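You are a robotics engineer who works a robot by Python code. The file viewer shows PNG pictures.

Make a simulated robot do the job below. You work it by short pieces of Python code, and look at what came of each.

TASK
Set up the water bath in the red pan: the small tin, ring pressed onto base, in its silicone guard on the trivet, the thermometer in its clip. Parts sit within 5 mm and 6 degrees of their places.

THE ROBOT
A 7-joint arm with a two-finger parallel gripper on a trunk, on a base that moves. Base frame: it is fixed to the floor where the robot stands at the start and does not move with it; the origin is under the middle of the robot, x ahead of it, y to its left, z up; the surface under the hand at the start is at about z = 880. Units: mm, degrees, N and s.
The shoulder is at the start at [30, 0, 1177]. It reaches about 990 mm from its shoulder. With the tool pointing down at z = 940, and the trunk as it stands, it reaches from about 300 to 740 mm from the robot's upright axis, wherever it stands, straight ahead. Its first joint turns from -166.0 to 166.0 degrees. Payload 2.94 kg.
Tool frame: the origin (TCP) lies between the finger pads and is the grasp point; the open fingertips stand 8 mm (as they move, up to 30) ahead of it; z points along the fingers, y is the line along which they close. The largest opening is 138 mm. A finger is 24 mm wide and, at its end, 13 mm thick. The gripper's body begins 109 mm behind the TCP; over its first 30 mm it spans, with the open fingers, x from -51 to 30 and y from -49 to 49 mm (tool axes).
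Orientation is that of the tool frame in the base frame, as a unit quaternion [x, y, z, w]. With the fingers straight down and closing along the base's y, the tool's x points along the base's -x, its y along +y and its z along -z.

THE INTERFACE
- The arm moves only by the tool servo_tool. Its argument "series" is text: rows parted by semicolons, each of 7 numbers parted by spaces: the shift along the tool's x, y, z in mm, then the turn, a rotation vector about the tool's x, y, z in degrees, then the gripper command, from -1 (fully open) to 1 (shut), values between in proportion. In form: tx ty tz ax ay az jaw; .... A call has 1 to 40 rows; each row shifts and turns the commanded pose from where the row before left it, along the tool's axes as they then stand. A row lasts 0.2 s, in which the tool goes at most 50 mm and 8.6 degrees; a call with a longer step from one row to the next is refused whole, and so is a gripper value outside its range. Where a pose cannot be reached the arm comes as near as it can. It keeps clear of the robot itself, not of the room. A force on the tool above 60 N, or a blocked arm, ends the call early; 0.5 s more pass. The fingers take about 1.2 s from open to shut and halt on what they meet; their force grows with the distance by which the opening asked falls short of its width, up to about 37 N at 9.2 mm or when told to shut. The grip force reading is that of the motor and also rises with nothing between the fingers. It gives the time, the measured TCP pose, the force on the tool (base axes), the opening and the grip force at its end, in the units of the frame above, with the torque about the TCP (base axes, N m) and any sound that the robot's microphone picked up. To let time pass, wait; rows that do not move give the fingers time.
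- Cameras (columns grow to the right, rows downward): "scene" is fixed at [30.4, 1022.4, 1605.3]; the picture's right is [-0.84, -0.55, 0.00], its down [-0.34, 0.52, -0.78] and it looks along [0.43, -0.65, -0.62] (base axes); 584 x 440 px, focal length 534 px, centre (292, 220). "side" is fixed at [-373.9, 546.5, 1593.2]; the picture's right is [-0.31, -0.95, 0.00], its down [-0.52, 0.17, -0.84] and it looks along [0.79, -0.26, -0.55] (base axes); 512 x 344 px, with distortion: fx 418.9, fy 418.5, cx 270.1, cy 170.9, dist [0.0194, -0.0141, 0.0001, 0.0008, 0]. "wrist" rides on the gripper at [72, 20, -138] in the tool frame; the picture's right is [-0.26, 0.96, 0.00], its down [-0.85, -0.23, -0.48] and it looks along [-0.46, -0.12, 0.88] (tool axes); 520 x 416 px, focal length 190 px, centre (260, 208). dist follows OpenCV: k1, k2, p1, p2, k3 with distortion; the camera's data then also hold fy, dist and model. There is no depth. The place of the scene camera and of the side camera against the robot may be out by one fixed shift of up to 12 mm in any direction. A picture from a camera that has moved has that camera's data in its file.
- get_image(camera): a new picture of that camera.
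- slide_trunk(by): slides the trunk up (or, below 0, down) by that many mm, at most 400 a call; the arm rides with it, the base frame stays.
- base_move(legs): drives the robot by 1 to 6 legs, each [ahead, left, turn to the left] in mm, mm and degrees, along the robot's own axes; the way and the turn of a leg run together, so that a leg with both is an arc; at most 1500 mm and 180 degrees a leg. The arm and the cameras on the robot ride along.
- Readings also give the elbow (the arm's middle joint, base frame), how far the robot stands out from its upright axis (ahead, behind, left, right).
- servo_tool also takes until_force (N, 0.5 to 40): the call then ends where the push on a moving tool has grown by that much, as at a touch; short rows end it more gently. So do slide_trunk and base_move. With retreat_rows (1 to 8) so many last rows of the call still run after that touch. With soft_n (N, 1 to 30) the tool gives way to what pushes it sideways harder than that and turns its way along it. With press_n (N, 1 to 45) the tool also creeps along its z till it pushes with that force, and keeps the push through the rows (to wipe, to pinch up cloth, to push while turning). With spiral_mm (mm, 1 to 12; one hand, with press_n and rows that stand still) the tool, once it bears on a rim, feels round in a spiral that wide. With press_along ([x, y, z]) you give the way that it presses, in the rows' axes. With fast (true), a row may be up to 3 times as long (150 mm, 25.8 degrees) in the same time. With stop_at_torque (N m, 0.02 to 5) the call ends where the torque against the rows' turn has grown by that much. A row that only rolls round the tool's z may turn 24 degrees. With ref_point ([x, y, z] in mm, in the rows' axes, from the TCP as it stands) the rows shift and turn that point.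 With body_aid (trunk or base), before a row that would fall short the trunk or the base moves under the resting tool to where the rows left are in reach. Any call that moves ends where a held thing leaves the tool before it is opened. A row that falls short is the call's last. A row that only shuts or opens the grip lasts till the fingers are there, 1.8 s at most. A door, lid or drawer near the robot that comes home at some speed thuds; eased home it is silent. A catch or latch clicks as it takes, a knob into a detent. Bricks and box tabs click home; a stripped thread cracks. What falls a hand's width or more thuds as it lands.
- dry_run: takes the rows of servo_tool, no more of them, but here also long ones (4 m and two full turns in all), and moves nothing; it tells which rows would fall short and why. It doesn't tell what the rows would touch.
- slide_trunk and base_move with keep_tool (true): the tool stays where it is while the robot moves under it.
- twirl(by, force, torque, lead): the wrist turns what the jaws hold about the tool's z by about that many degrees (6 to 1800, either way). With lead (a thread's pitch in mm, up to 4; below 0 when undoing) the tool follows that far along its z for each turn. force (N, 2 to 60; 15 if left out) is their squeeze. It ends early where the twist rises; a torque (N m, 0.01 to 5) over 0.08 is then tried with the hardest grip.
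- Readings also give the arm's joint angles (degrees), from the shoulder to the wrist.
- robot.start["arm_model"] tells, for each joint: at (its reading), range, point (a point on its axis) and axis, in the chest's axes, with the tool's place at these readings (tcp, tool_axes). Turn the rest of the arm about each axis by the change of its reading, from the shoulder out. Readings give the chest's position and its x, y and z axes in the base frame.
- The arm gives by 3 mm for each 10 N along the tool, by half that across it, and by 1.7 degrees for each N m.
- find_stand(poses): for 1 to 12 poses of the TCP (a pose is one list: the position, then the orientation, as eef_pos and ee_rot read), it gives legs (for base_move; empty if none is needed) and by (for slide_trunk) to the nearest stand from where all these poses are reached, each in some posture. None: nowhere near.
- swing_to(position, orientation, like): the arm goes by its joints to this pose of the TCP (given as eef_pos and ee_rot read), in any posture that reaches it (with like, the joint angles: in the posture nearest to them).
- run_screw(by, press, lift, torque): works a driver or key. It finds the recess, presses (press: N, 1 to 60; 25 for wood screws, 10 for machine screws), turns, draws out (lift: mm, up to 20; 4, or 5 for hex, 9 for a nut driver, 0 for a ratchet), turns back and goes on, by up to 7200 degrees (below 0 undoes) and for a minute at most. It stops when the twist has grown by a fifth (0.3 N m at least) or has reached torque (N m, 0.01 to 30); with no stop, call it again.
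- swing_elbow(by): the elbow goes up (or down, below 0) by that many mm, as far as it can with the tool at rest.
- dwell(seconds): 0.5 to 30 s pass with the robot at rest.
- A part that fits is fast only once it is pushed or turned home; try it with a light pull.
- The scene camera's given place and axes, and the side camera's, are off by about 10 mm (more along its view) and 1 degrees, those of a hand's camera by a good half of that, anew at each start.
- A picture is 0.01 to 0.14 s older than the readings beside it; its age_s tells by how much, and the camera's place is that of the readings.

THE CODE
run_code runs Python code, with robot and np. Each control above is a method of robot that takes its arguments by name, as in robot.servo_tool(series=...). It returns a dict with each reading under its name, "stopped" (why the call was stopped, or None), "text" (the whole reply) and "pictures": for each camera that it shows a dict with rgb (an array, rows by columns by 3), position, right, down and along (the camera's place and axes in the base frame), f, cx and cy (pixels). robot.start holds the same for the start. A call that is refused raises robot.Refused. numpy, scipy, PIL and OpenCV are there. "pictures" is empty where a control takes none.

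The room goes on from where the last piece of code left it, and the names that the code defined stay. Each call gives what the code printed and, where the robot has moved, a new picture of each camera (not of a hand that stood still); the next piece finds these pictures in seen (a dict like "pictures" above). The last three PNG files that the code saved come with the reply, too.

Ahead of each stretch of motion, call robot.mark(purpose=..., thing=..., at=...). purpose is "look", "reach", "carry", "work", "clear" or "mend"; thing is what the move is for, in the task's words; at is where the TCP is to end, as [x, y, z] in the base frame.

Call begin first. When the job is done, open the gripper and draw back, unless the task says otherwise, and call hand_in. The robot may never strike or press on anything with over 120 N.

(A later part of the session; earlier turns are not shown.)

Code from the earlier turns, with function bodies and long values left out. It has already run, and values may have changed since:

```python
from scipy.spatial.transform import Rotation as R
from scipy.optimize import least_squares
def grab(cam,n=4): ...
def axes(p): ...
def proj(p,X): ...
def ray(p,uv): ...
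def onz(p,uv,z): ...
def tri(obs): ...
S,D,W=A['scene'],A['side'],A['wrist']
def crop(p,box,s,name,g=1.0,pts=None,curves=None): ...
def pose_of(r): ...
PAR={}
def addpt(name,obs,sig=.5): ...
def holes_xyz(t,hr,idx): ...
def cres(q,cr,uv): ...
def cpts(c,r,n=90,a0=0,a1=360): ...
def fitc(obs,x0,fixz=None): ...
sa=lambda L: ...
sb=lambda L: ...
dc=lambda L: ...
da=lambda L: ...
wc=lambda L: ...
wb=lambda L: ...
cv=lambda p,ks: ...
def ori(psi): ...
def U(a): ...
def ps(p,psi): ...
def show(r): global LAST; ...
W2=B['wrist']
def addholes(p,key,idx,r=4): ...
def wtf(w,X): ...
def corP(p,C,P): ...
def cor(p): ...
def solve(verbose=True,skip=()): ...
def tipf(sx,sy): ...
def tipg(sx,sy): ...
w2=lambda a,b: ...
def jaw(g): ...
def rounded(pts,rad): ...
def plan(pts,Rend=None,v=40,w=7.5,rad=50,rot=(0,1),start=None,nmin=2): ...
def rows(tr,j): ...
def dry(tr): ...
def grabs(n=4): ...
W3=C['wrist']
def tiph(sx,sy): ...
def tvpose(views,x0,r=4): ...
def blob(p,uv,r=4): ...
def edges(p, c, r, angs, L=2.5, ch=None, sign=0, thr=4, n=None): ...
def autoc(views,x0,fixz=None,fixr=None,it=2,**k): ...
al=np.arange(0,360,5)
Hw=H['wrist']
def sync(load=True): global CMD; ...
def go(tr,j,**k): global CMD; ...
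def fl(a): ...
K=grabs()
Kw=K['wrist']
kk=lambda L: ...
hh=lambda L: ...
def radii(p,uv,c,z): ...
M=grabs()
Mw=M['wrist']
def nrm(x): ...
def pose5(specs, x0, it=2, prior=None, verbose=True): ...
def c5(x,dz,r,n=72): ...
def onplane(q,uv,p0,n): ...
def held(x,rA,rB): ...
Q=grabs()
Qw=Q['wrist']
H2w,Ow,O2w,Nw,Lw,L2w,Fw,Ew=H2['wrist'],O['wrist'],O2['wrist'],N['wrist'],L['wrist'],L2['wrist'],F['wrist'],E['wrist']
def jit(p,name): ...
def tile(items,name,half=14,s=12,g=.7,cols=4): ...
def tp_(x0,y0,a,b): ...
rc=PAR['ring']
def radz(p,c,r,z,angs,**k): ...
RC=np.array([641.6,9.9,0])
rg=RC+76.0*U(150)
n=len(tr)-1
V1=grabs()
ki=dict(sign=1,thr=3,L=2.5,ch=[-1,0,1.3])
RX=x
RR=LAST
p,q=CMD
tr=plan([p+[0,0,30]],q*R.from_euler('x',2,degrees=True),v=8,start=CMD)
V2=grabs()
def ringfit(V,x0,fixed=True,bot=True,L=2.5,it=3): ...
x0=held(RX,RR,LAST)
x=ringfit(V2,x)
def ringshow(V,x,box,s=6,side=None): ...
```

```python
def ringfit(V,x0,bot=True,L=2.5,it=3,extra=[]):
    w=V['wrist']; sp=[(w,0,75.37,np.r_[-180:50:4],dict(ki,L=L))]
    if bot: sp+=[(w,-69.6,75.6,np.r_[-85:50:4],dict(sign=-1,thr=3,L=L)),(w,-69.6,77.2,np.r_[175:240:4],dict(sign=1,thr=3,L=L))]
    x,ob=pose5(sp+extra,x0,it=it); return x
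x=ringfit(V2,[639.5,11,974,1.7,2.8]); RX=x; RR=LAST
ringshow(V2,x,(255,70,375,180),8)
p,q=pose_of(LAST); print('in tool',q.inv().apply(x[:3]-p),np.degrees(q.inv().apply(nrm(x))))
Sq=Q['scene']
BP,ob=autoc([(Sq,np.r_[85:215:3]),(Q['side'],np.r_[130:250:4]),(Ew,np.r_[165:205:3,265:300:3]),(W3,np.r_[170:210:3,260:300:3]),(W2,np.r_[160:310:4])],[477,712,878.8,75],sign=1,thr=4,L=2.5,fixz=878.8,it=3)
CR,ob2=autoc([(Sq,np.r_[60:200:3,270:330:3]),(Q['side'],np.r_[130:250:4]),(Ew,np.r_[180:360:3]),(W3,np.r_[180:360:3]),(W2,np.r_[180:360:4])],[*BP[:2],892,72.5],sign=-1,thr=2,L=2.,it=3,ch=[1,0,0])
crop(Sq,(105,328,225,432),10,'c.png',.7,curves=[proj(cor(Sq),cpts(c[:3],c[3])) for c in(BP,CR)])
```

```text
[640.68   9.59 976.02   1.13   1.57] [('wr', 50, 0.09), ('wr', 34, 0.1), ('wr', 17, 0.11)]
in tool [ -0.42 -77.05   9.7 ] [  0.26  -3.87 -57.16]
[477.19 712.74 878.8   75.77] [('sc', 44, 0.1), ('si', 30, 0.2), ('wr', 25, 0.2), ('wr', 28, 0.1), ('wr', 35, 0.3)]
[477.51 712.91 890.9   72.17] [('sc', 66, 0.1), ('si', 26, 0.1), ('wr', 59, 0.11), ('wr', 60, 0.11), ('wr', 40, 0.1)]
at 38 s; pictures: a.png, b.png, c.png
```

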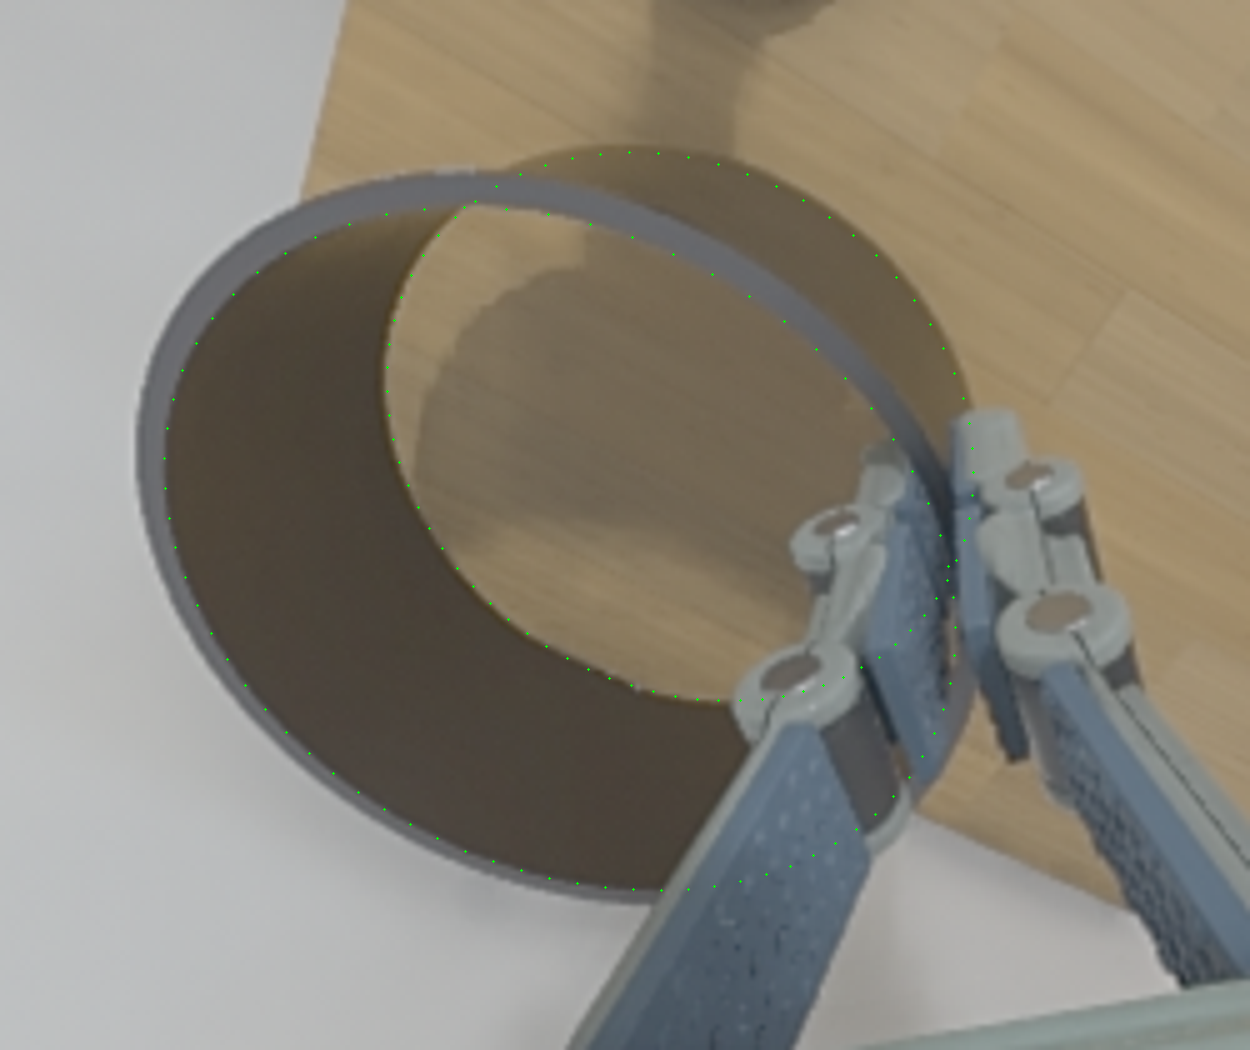

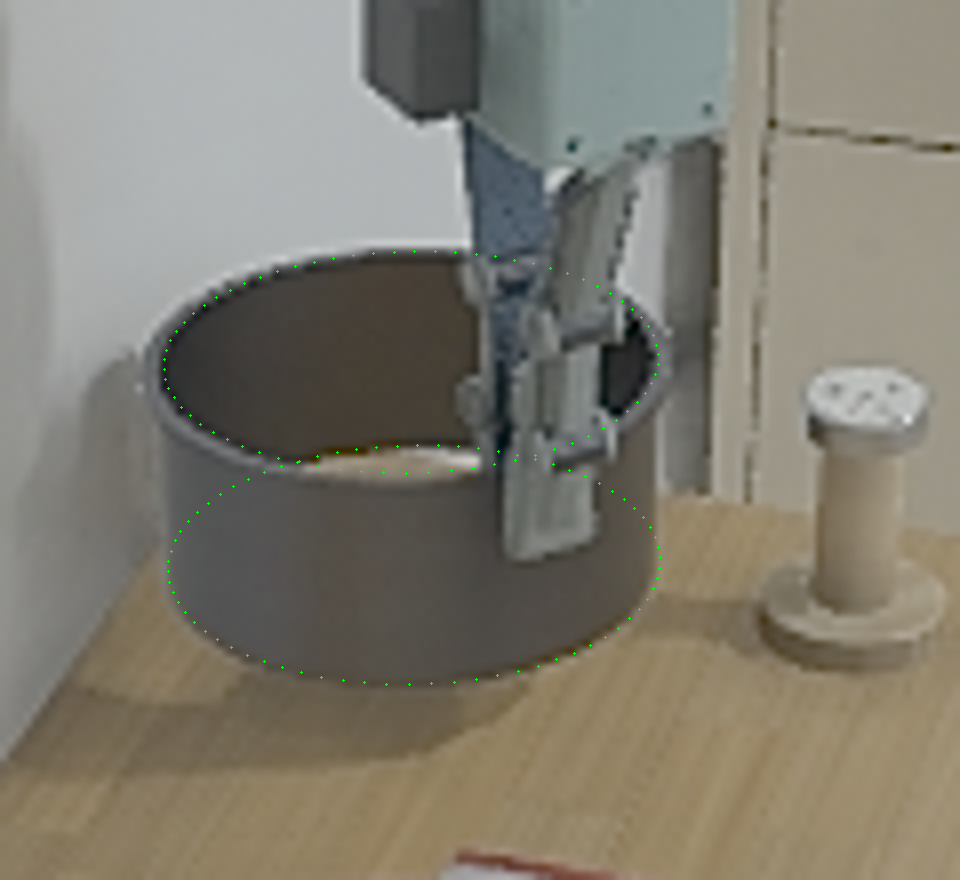

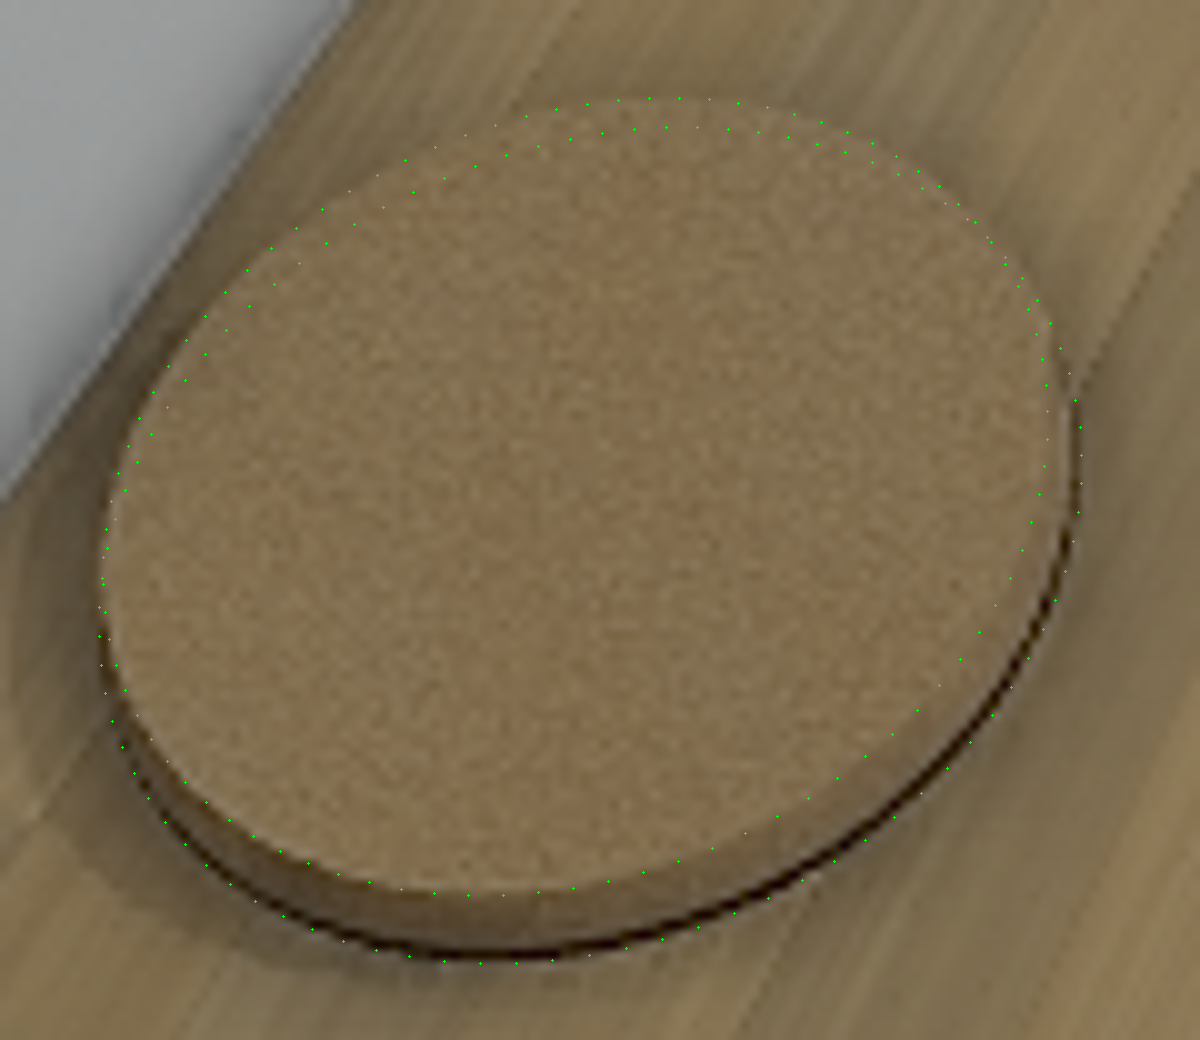

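```python
NN=U(13.65)
be=onz(cor(Sq),[(105+35.2,328),(105,328+50.2)],878.7); print('wall',be@NN, np.array([477.4,712.8,0])@NN+80.4)
def planobj(x,pts,yaw=0,tilt=(0,0),**k):
    # move a held thing (pose x) along pts, levelling it
    p,q=CMD; dR=R.from_rotvec(np.radians([*tilt,0]))*R.from_euler('z',yaw,degrees=True)*R.from_rotvec(np.radians([x[3],x[4],0])).inv()
    t=plan(pts,dR,start=(np.array(x[:3]),R.identity()),**k)
    return [(c+d.apply(p-x[:3]),d*q) for c,d in t]
sync()
BC=np.array([477.4,712.8,0])
pts=[np.r_[RX[:2],1080]-22*NN,BC-28*NN+[0,0,1080],BC-2*NN+[0,0,995],BC-2*NN+[0,0,973]]
tr=planobj(RX,pts,yaw=15,v=38,rad=[70,80,10],rot=(0,.8)); print(len(tr),tr[-1][0]); dry(tr)
robot.mark(purpose='carry',thing='ring',at=fl(tr[-1][0]-[0,0,25]))
r=go(tr,1)
V3=grabs()
x0=held(RX,RR,LAST); print(x0)
x=ringfit(V3,x0)
ringshow(V3,x,(80,280,240,435),7)
```

```text
wall [723.19 723.01] 712.5298708462842
27 [400.38 731.99 977.92]
every row is in reach
t: 44.1
eef_pos: [401.0, 730.9, 978.9]
ee_rot: [-0.608, 0.793, -0.027, 0.022]
ft_force: [0.1, -0.1, -1.8]
ft_torque: [0.06, 0.13, 0.0]
finger_gap: 5.2
finger_force: 35.5
joint angles: [-35.0, 61.8, 41.6, 56.3, -41.8, 72.9, -3.8]
elbow: [244.1, 420.7, 1325.5]
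joints allow a turn about the tool's z of: [190.0, -170.0]
trunk travel left (down, up): [-397.0, 57.0]
robot x, y, heading: [-47.0, 214.9, 0.0]
stands out: [487.0, 283.0, 575.0, 283.0]
chest position: [-43.8, 213.6, 1176.9]
chest axes: [[1.0, -0.003, -0.0001], [0.003, 1.0, -0.0001], [0.0001, 0.0001, 1.0]]
stopped None err [ 0.62 -1.09  0.98] [ 0.4  -0.06 -0.09]
[476.   711.19 974.59   0.34  -0.21]
[474.42 710.77 972.21   0.66   0.62] [('wr', 58, 0.06), ('wr', 30, 0.08), ('wr', 17, 0.23)]
at 44 s; pictures: scene, wrist, side, a.png, b.png
```

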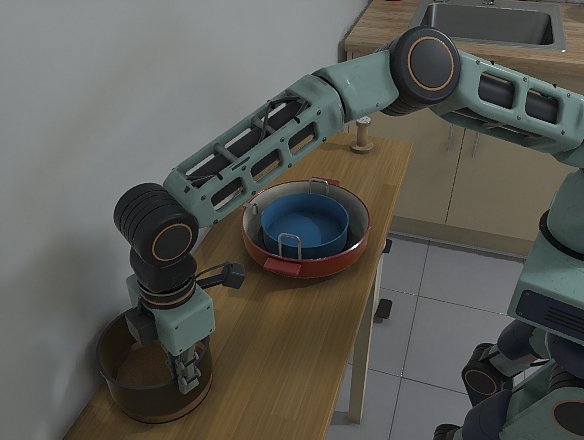

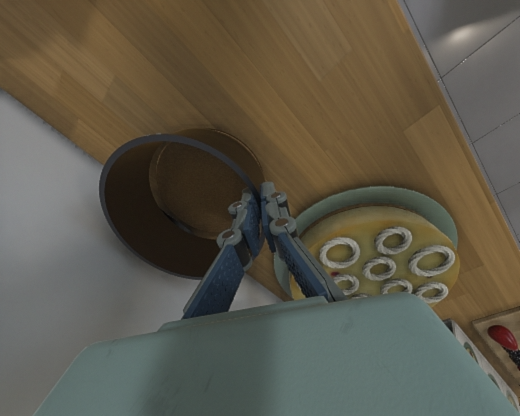

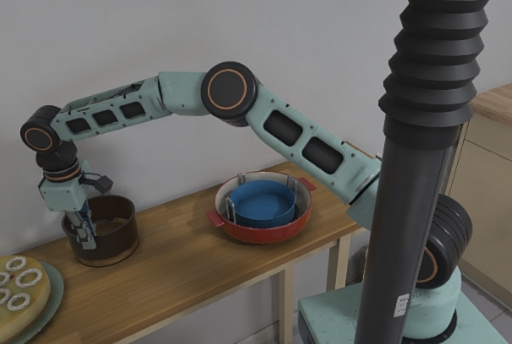

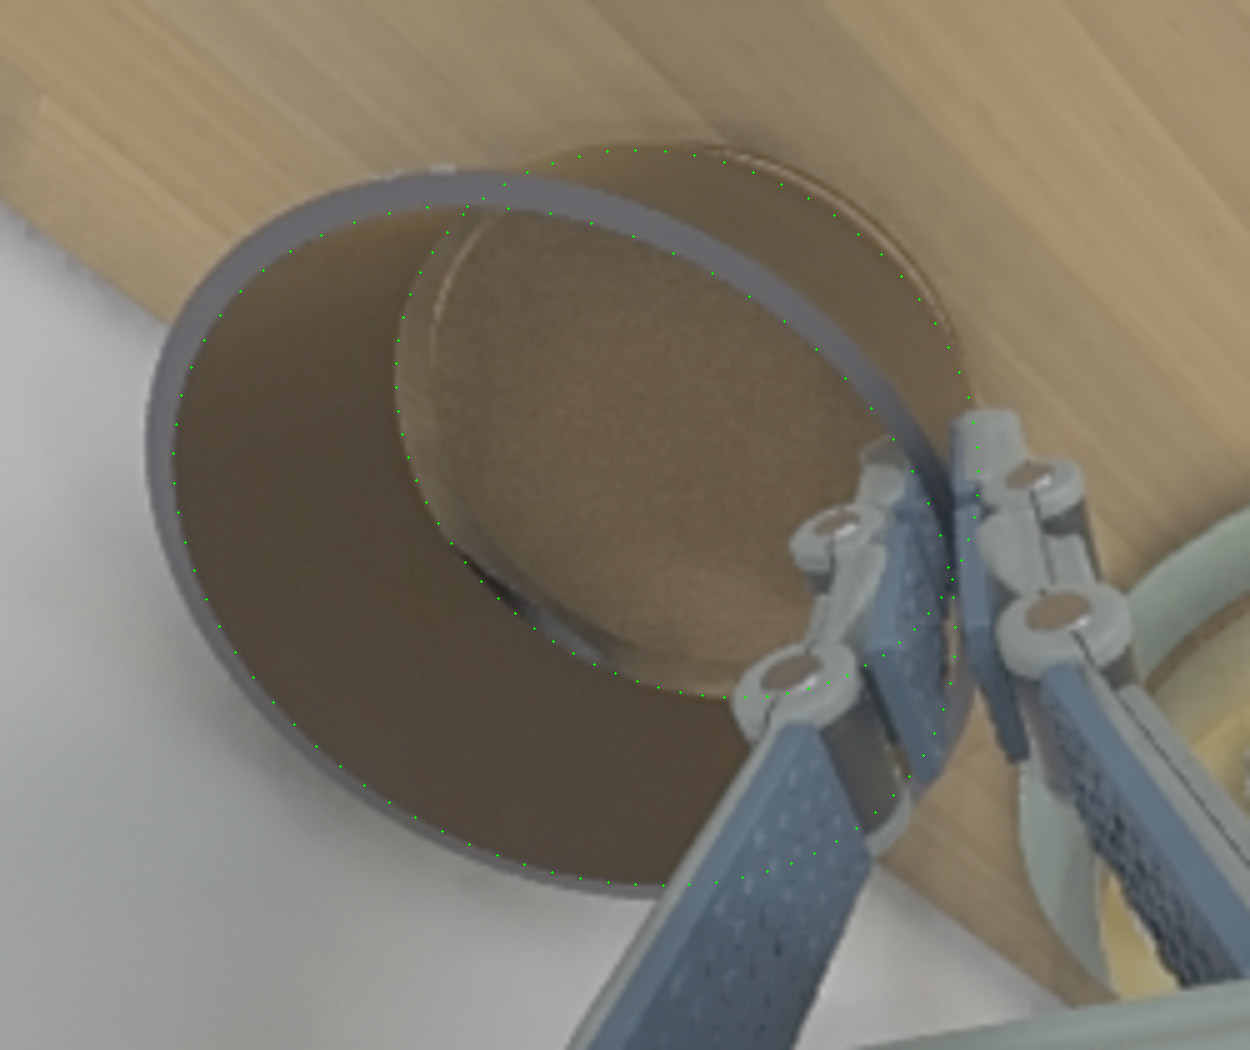

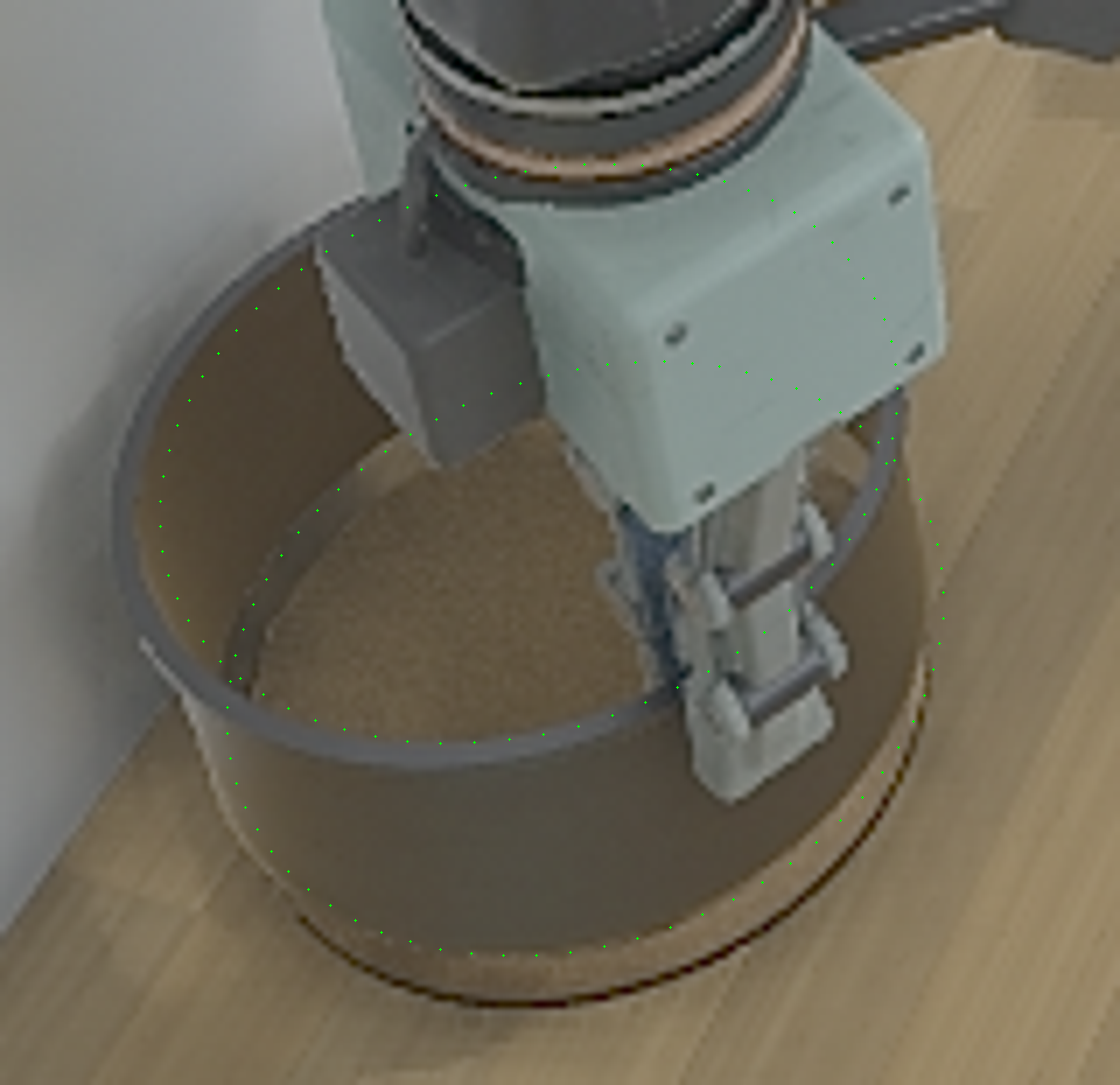

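```python
RXw=x.copy()
def ringfix(V,x0,L=4,prior=None,it=3,bot=True):
    s,d=V['scene'],V['side']
    sp=[(s,0,75.37,np.r_[-15:135:4,195:222:4],dict(ki,L=L)),(s,0,80.4,np.r_[-15:45:4],dict(sign=1,thr=4,L=L)),
        (d,0,75.37,np.r_[215:375:5],dict(ki,L=min(L,2.5)))]
    if bot: sp+=[(s,-69.6,77.2,np.r_[110:195:3],dict(sign=1,thr=4,L=L,ch=[1,0,0])),(d,-69.6,77.2,np.r_[150:240:5],dict(sign=1,thr=3,L=min(L,2.5),ch=[1,0,0]))]
    return pose5(sp,x0,it=it,prior=prior)[0]
xf=ringfix(V3,RXw+[3.5,2,0,0,0]); xf=ringfix(V3,xf,L=2)
xg=ringfix(V3,np.r_[xf[:3],RXw[3:]],L=2,prior=[0,0,0,10,10])
w=V3['wrist']
crop(w,(135,115,275,255),9,'a.png',.55,curves=[proj(cor(w),cpts(c[:3],c[3],48)) for c in(BP,CR)])
crop(V3['scene'],(80,280,240,435),7,'b.png',.55,curves=[proj(cor(V3['scene']),c5(xf,a,b)) for a,b in [(0,75.37),(-69.6,77.2)]])
crop(V3['side'],(50,185,150,275),11,'c.png',.55,curves=[proj(cor(V3['side']),c5(xf,a,b)) for a,b in [(0,75.37),(-69.6,77.2)]])
```

```text
[475.68 714.29 974.99   1.33  -0.2 ] [('sc', 44, 0.11), ('sc', 15, 0.09), ('si', 27, 0.3), ('sc', 29, 0.3), ('si', 18, 0.35)]
[475.84 714.16 974.8    1.25  -0.2 ] [('sc', 42, 0.11), ('sc', 15, 0.1), ('si', 29, 0.29), ('sc', 28, 0.3), ('si', 17, 0.31)]
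[476.08 713.96 974.59   0.67  -0.18] [('sc', 42, 0.19), ('sc', 15, 0.1), ('si', 29, 0.3), ('sc', 29, 0.4), ('si', 17, 0.4)]
at 44 s; pictures: a.png, b.png, c.png
```

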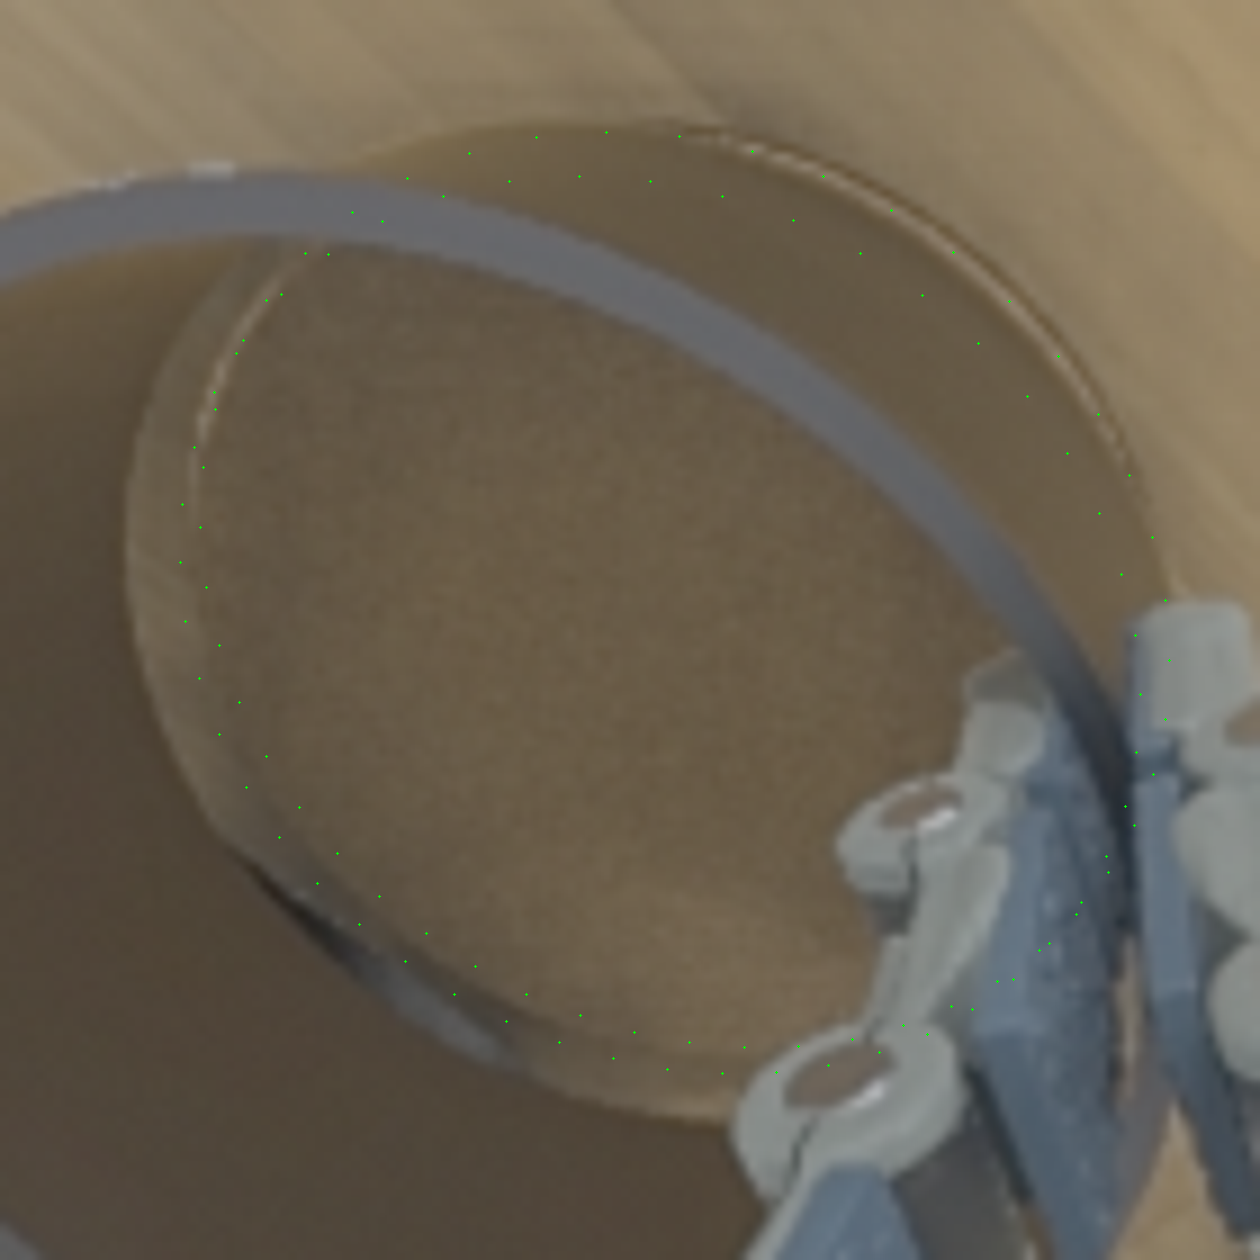

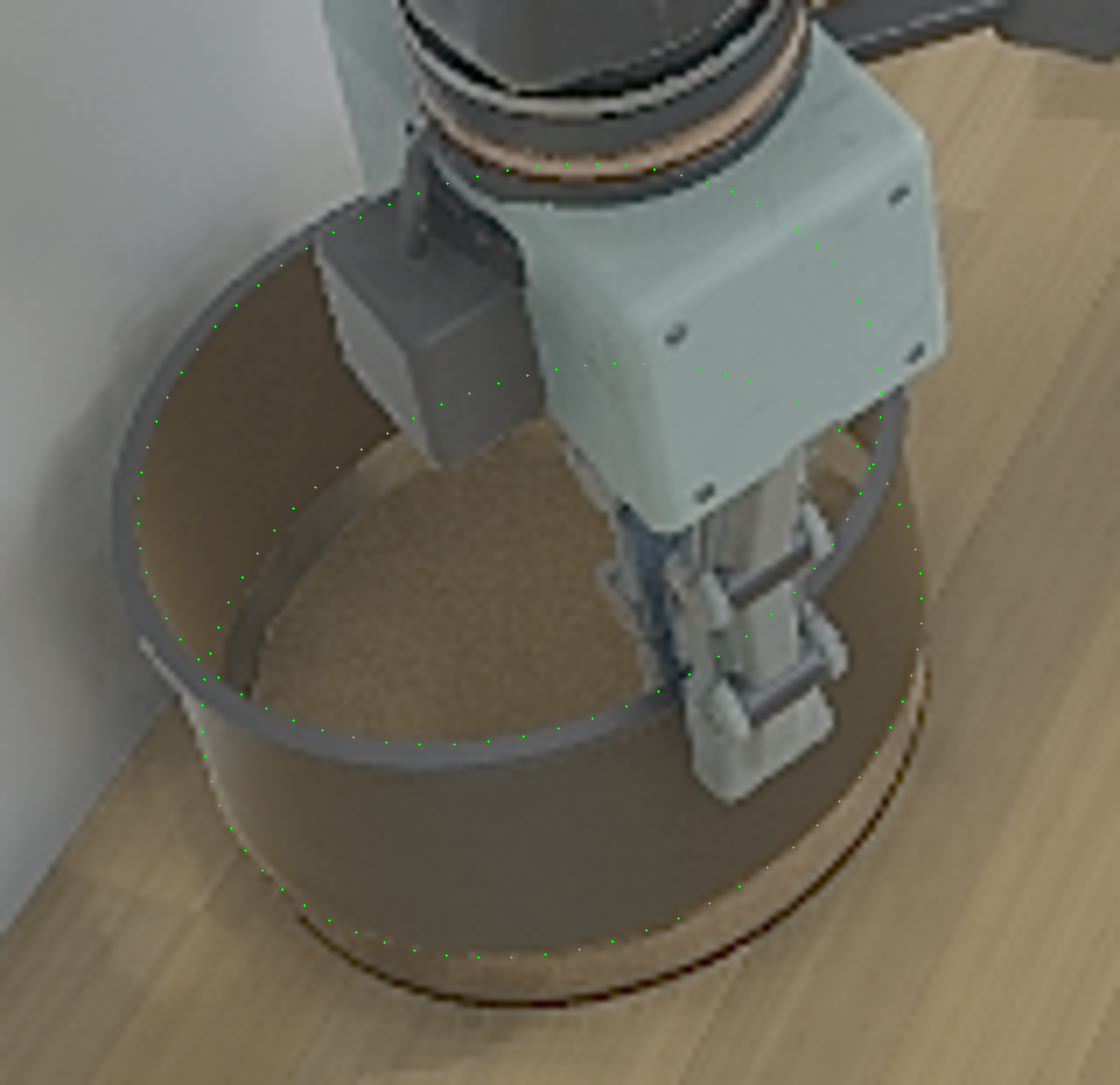

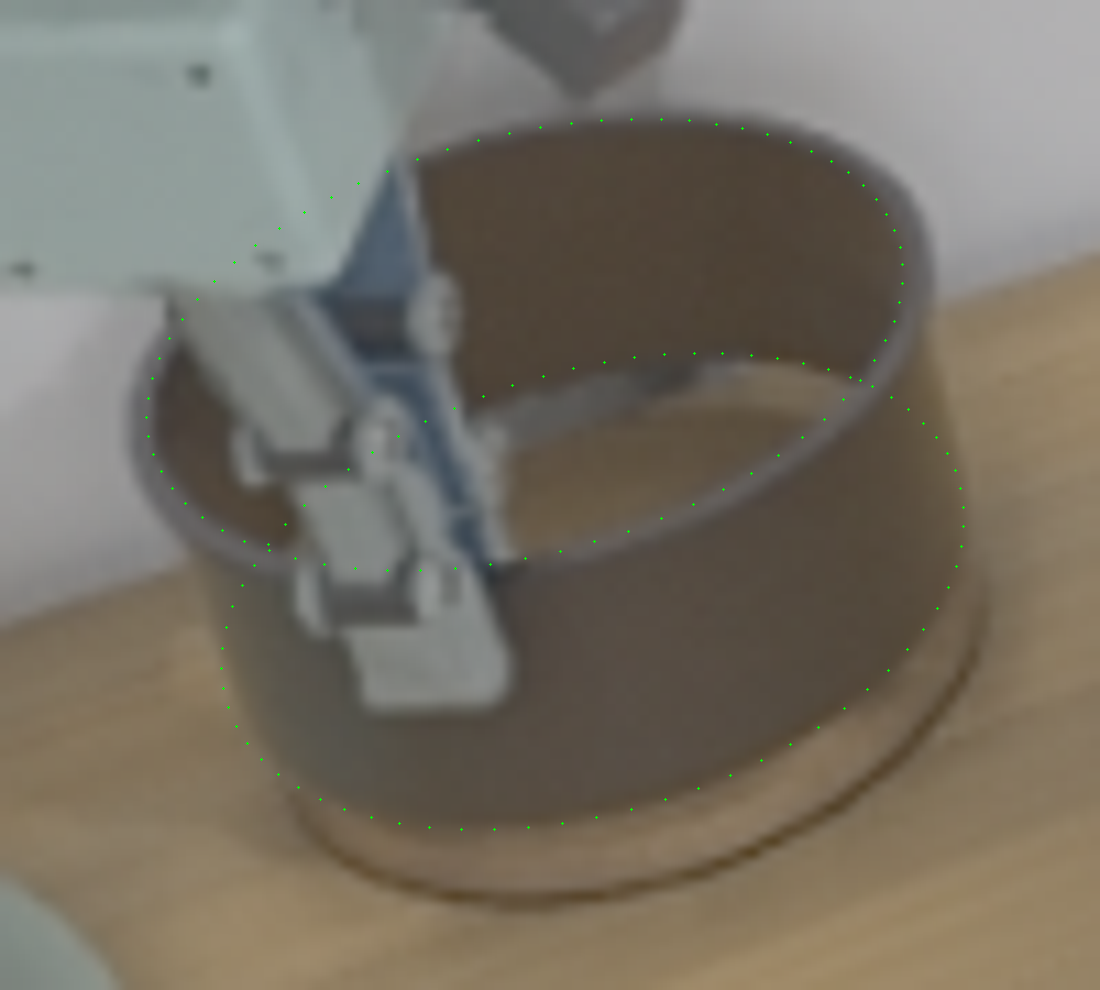

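```python
bf,_=pose5([(Sq,-12.1,75.6,np.r_[85:215:3],dict(sign=1,thr=4)),(Q['side'],-12.1,75.9,np.r_[130:250:4],dict(sign=1,thr=3)),(Sq,0,72.17,np.r_[60:200:3,270:330:3],dict(sign=-1,thr=2,L=2,ch=[1,0,0])),(V3['scene'],0,72.17,np.r_[-20:40:3],dict(sign=-1,thr=2,L=2,ch=[1,0,0])),(Q['side'],0,72.17,np.r_[130:250:4],dict(sign=-1,thr=2,L=2,ch=[1,0,0]))],[477.4,712.8,890.9,0,0],prior=[0,0,0,30,30],it=3)
ww=lambda L:np.array([(135+a/9,115+b/9) for a,b in L])
u1=ww([(700,122),(780,141),(860,178),(940,232),(1020,300),(1085,380)]); u2=ww([(205,450),(222,385),(262,318),(310,262),(700,1052),(620,1033)])
for zz in (889,891):
    s=least_squares(lambda y:np.r_[cres(cor(w),([y[0],y[1],zz-12.1],75.6),u1),cres(cor(w),([y[0],y[1],zz],72.17),u2)],[477,712]); print(zz,s.x,s.fun)
for nm,xx in (('wrist',RXw),('fixed',xf),('fixed2',xg)): print(nm,xx[:3]-69.6*nrm(xx))
```

```text
[477.48 712.77 890.57   0.    -0.  ] [('sc', 44, 0.1), ('si', 30, 0.1), ('sc', 66, 0.1), ('sc', 18, 0.3), ('si', 24, 0.2)]
889 [475.68 711.94] [-0.45 -0.43  0.07  0.66  0.59  0.56  0.56  0.11  0.28  0.07  0.53  1.11]
891 [474.86 712.17] [-0.44 -0.39  0.16  0.8   0.8   0.85  0.76  0.24  0.35  0.09  1.2   1.75]
wrist [473.67 711.58 902.62]
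fixed [476.08 715.69 905.22]
fixed2 [476.3  714.78 905.  ]
at 44 s; pictures: none, as the robot has not moved
```

```python
sync()
xm=np.r_[RXw[:3],0.9,0.4]; bot=xm[:3]-69.6*nrm(xm)
tg=np.array([bot[0]+1.6,bot[1]-1.1,0])
tr=planobj(xm,[tg+[0,0,xm[2]-8]],v=5)
p,q=tr[-1]; tr+=[(p-[0,0,z],q) for z in (3.5,7,10,12,14,15.5,17,18.5,20,21.5)]
robot.mark(purpose='carry',thing='ring',at=fl(p-[0,0,17]))
R3=LAST
r=go(tr,1,until_force=4)
V4=grabs()
x0=held(RXw,R3,LAST); print(x0)
x=ringfit(V4,x0,bot=False); xf4=ringfix(V4,held(xf,R3,LAST),L=2.5,bot=False)
crop(V4['wrist'],(90,115,290,290),6,'a.png',.55)
crop(V4['scene'],(80,280,240,435),7,'b.png',.55)
crop(V4['side'],(50,185,150,275),11,'c.png',.55)
```

```text
t: 47.0
eef_pos: [400.2, 731.8, 952.7]
ee_rot: [-0.608, 0.793, -0.037, 0.019]
ft_force: [-0.2, 1.3, 0.4]
ft_torque: [0.06, 0.05, -0.01]
finger_gap: 5.2
finger_force: 35.4
joint angles: [-35.9, 64.3, 41.0, 55.5, -43.4, 72.2, -3.1]
elbow: [244.9, 428.3, 1308.4]
joints allow a turn about the tool's z of: [200.0, -170.0]
trunk travel left (down, up): [-397.0, 56.0]
robot x, y, heading: [-46.9, 214.9, 0.0]
stands out: [487.0, 283.0, 579.0, 283.0]
chest position: [-43.1, 212.4, 1176.0]
chest axes: [[1.0, -0.003, 0.0001], [0.003, 1.0, 0.0], [-0.0001, 0.0, 1.0]]
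stopped in row 12: the force on the tool changed by as much as was asked; the commanded pose now lies on the row's line, as far along as the tool got
stopped stopped in row 12: the force on the tool changed by as much as was asked; the commanded pose now lies on the row's line, as far along as the tool got err [-1.85  0.78  3.59] [-0.12  0.2  -0.04]
[473.65 711.51 946.95  -0.45   0.2 ]
[474.41 713.14 950.36  -0.5   -0.38] [('wr', 58, 0.08)]
[476.73 713.99 950.26  -0.61  -1.03] [('sc', 42, 0.12), ('sc', 15, 0.1), ('si', 32, 0.11)]
at 47 s; pictures: scene, wrist, side, a.png, b.png, c.png
```

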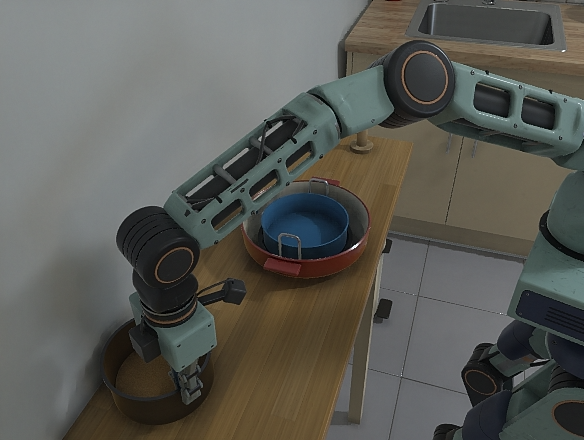

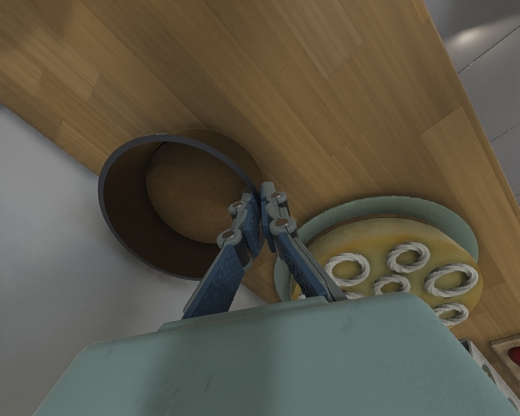

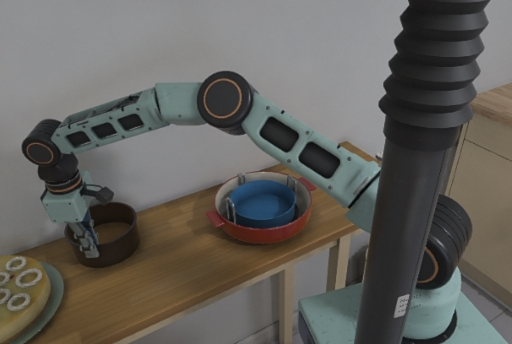

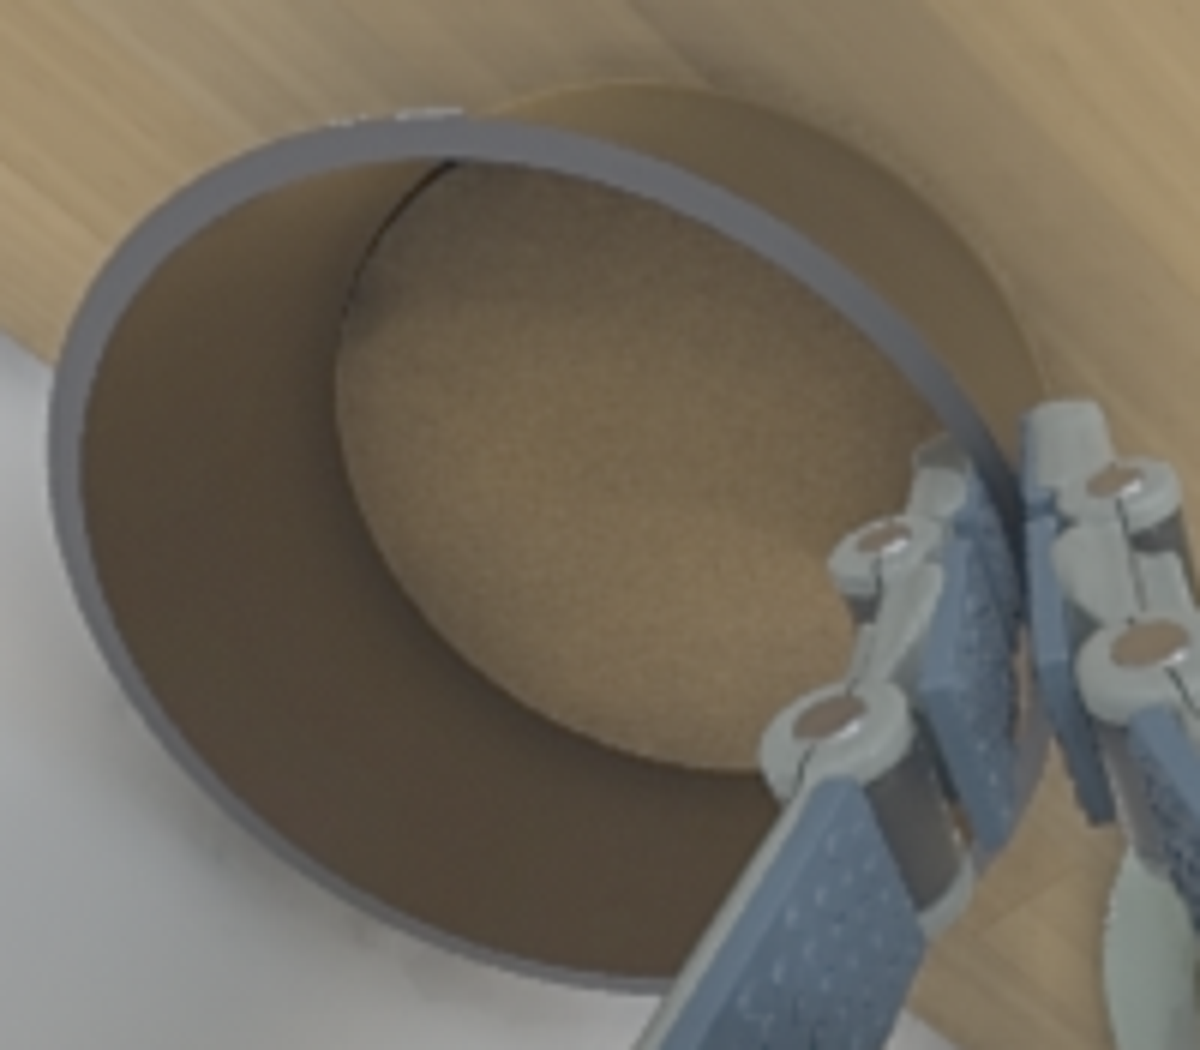

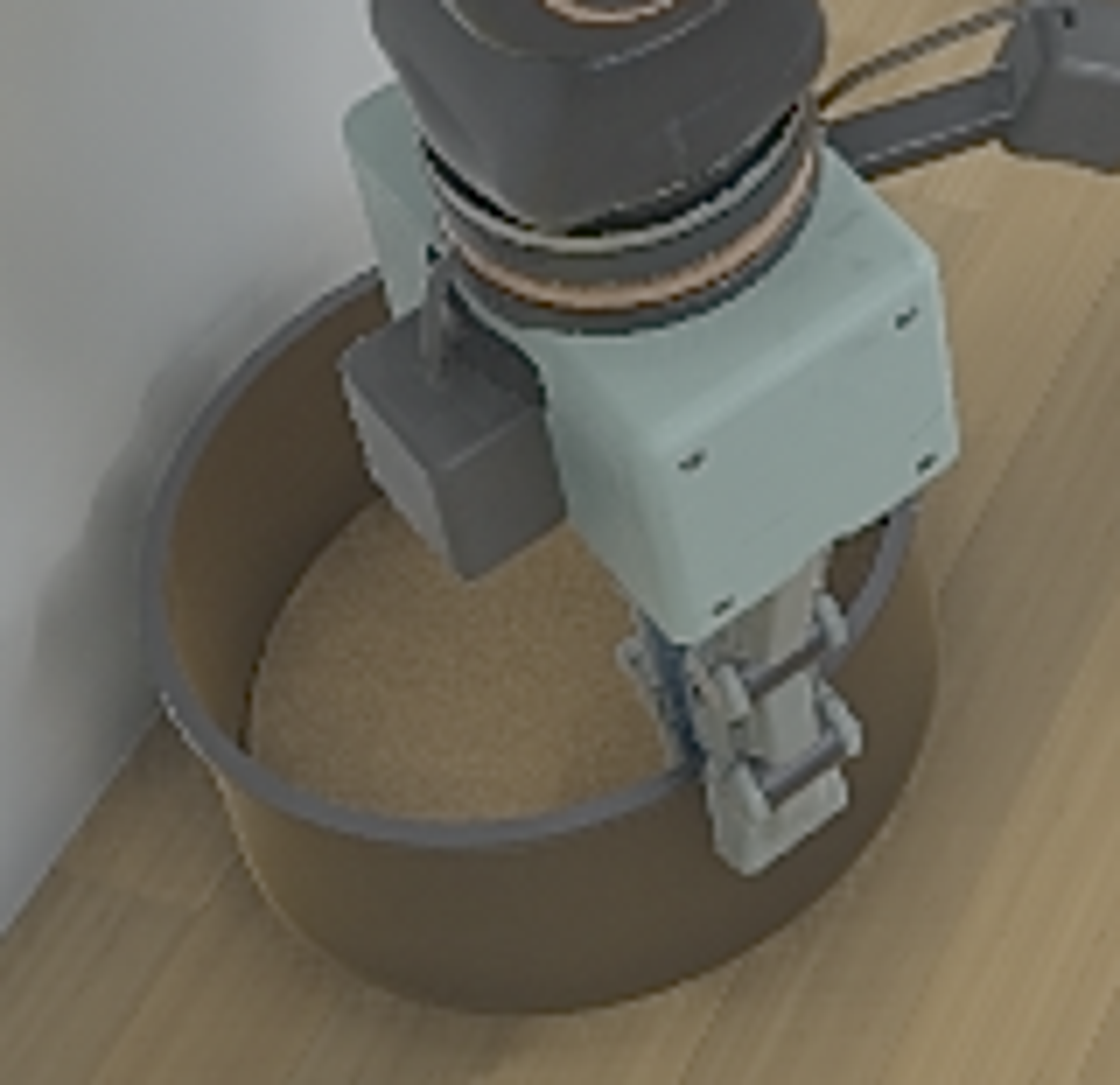

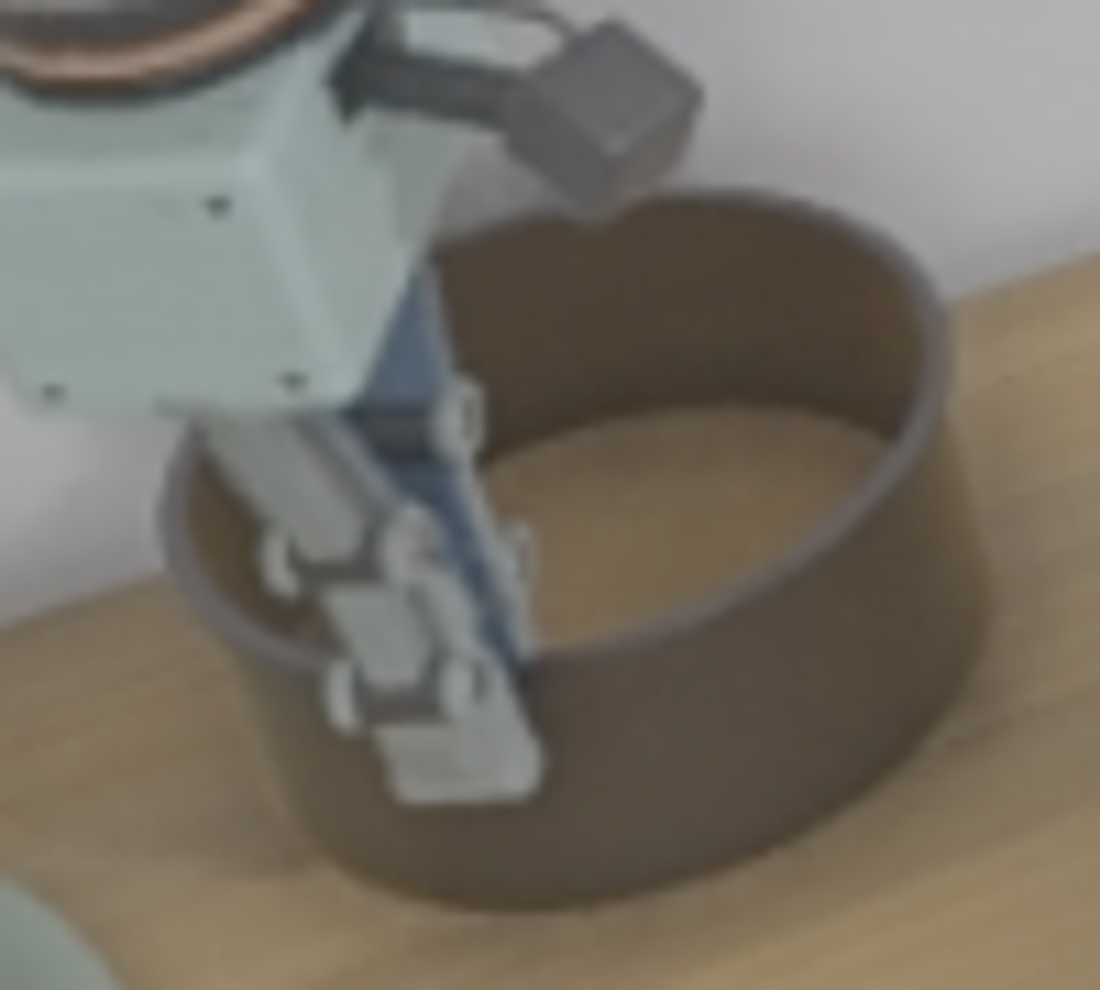

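```python
R4=LAST; RX4=x.copy()
robot.mark(purpose='work',thing='ring',at=fl(np.array(LAST['eef_pos'])-[0,0,1]))
r=robot.servo_tool(series='; '.join(['0 0 0 -0.75 -0.09 0 1']*4+['0 0 0 0 0 0 1']*4),press_n=20); show(r)
V5=grabs()
x=ringfit(V5,RX4,bot=False); xf5=ringfix(V5,xf4,L=2.5,bot=False)
p,q=pose_of(LAST); print('in tool',q.inv().apply(x[:3]-p),np.degrees(q.inv().apply(nrm(x))))
```

```text
t: 48.7
eef_pos: [400.0, 731.5, 952.7]
ee_rot: [-0.609, 0.793, -0.016, 0.008]
ft_force: [-0.9, -1.9, 19.2]
mean force: [-1.69, -2.04, 18.45]
ft_torque: [-0.06, 0.01, -0.04]
finger_gap: 5.2
finger_force: 35.1
joint angles: [-35.0, 65.5, 42.0, 53.5, -41.7, 73.0, -5.2]
elbow: [252.9, 427.7, 1298.5]
joints allow a turn about the tool's z of: [200.0, -170.0]
trunk travel left (down, up): [-397.0, 56.0]
robot x, y, heading: [-46.9, 214.9, 0.0]
stands out: [492.0, 283.0, 575.0, 283.0]
chest position: [-44.0, 211.7, 1175.8]
chest axes: [[1.0, -0.003, 0.0015], [0.003, 1.0, 0.0018], [-0.0015, -0.0018, 1.0]]
heard: snap
[475.18 712.84 948.47  -0.07   0.02] [('wr', 57, 0.08)]
[476.47 713.3  949.69   0.19  -0.81] [('sc', 45, 0.13), ('sc', 15, 0.09), ('si', 32, 0.29)]
in tool [ -1.41 -77.26   6.94] [  0.31  -2.02 -57.26]
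at 49 s; pictures: scene, wrist, side
```

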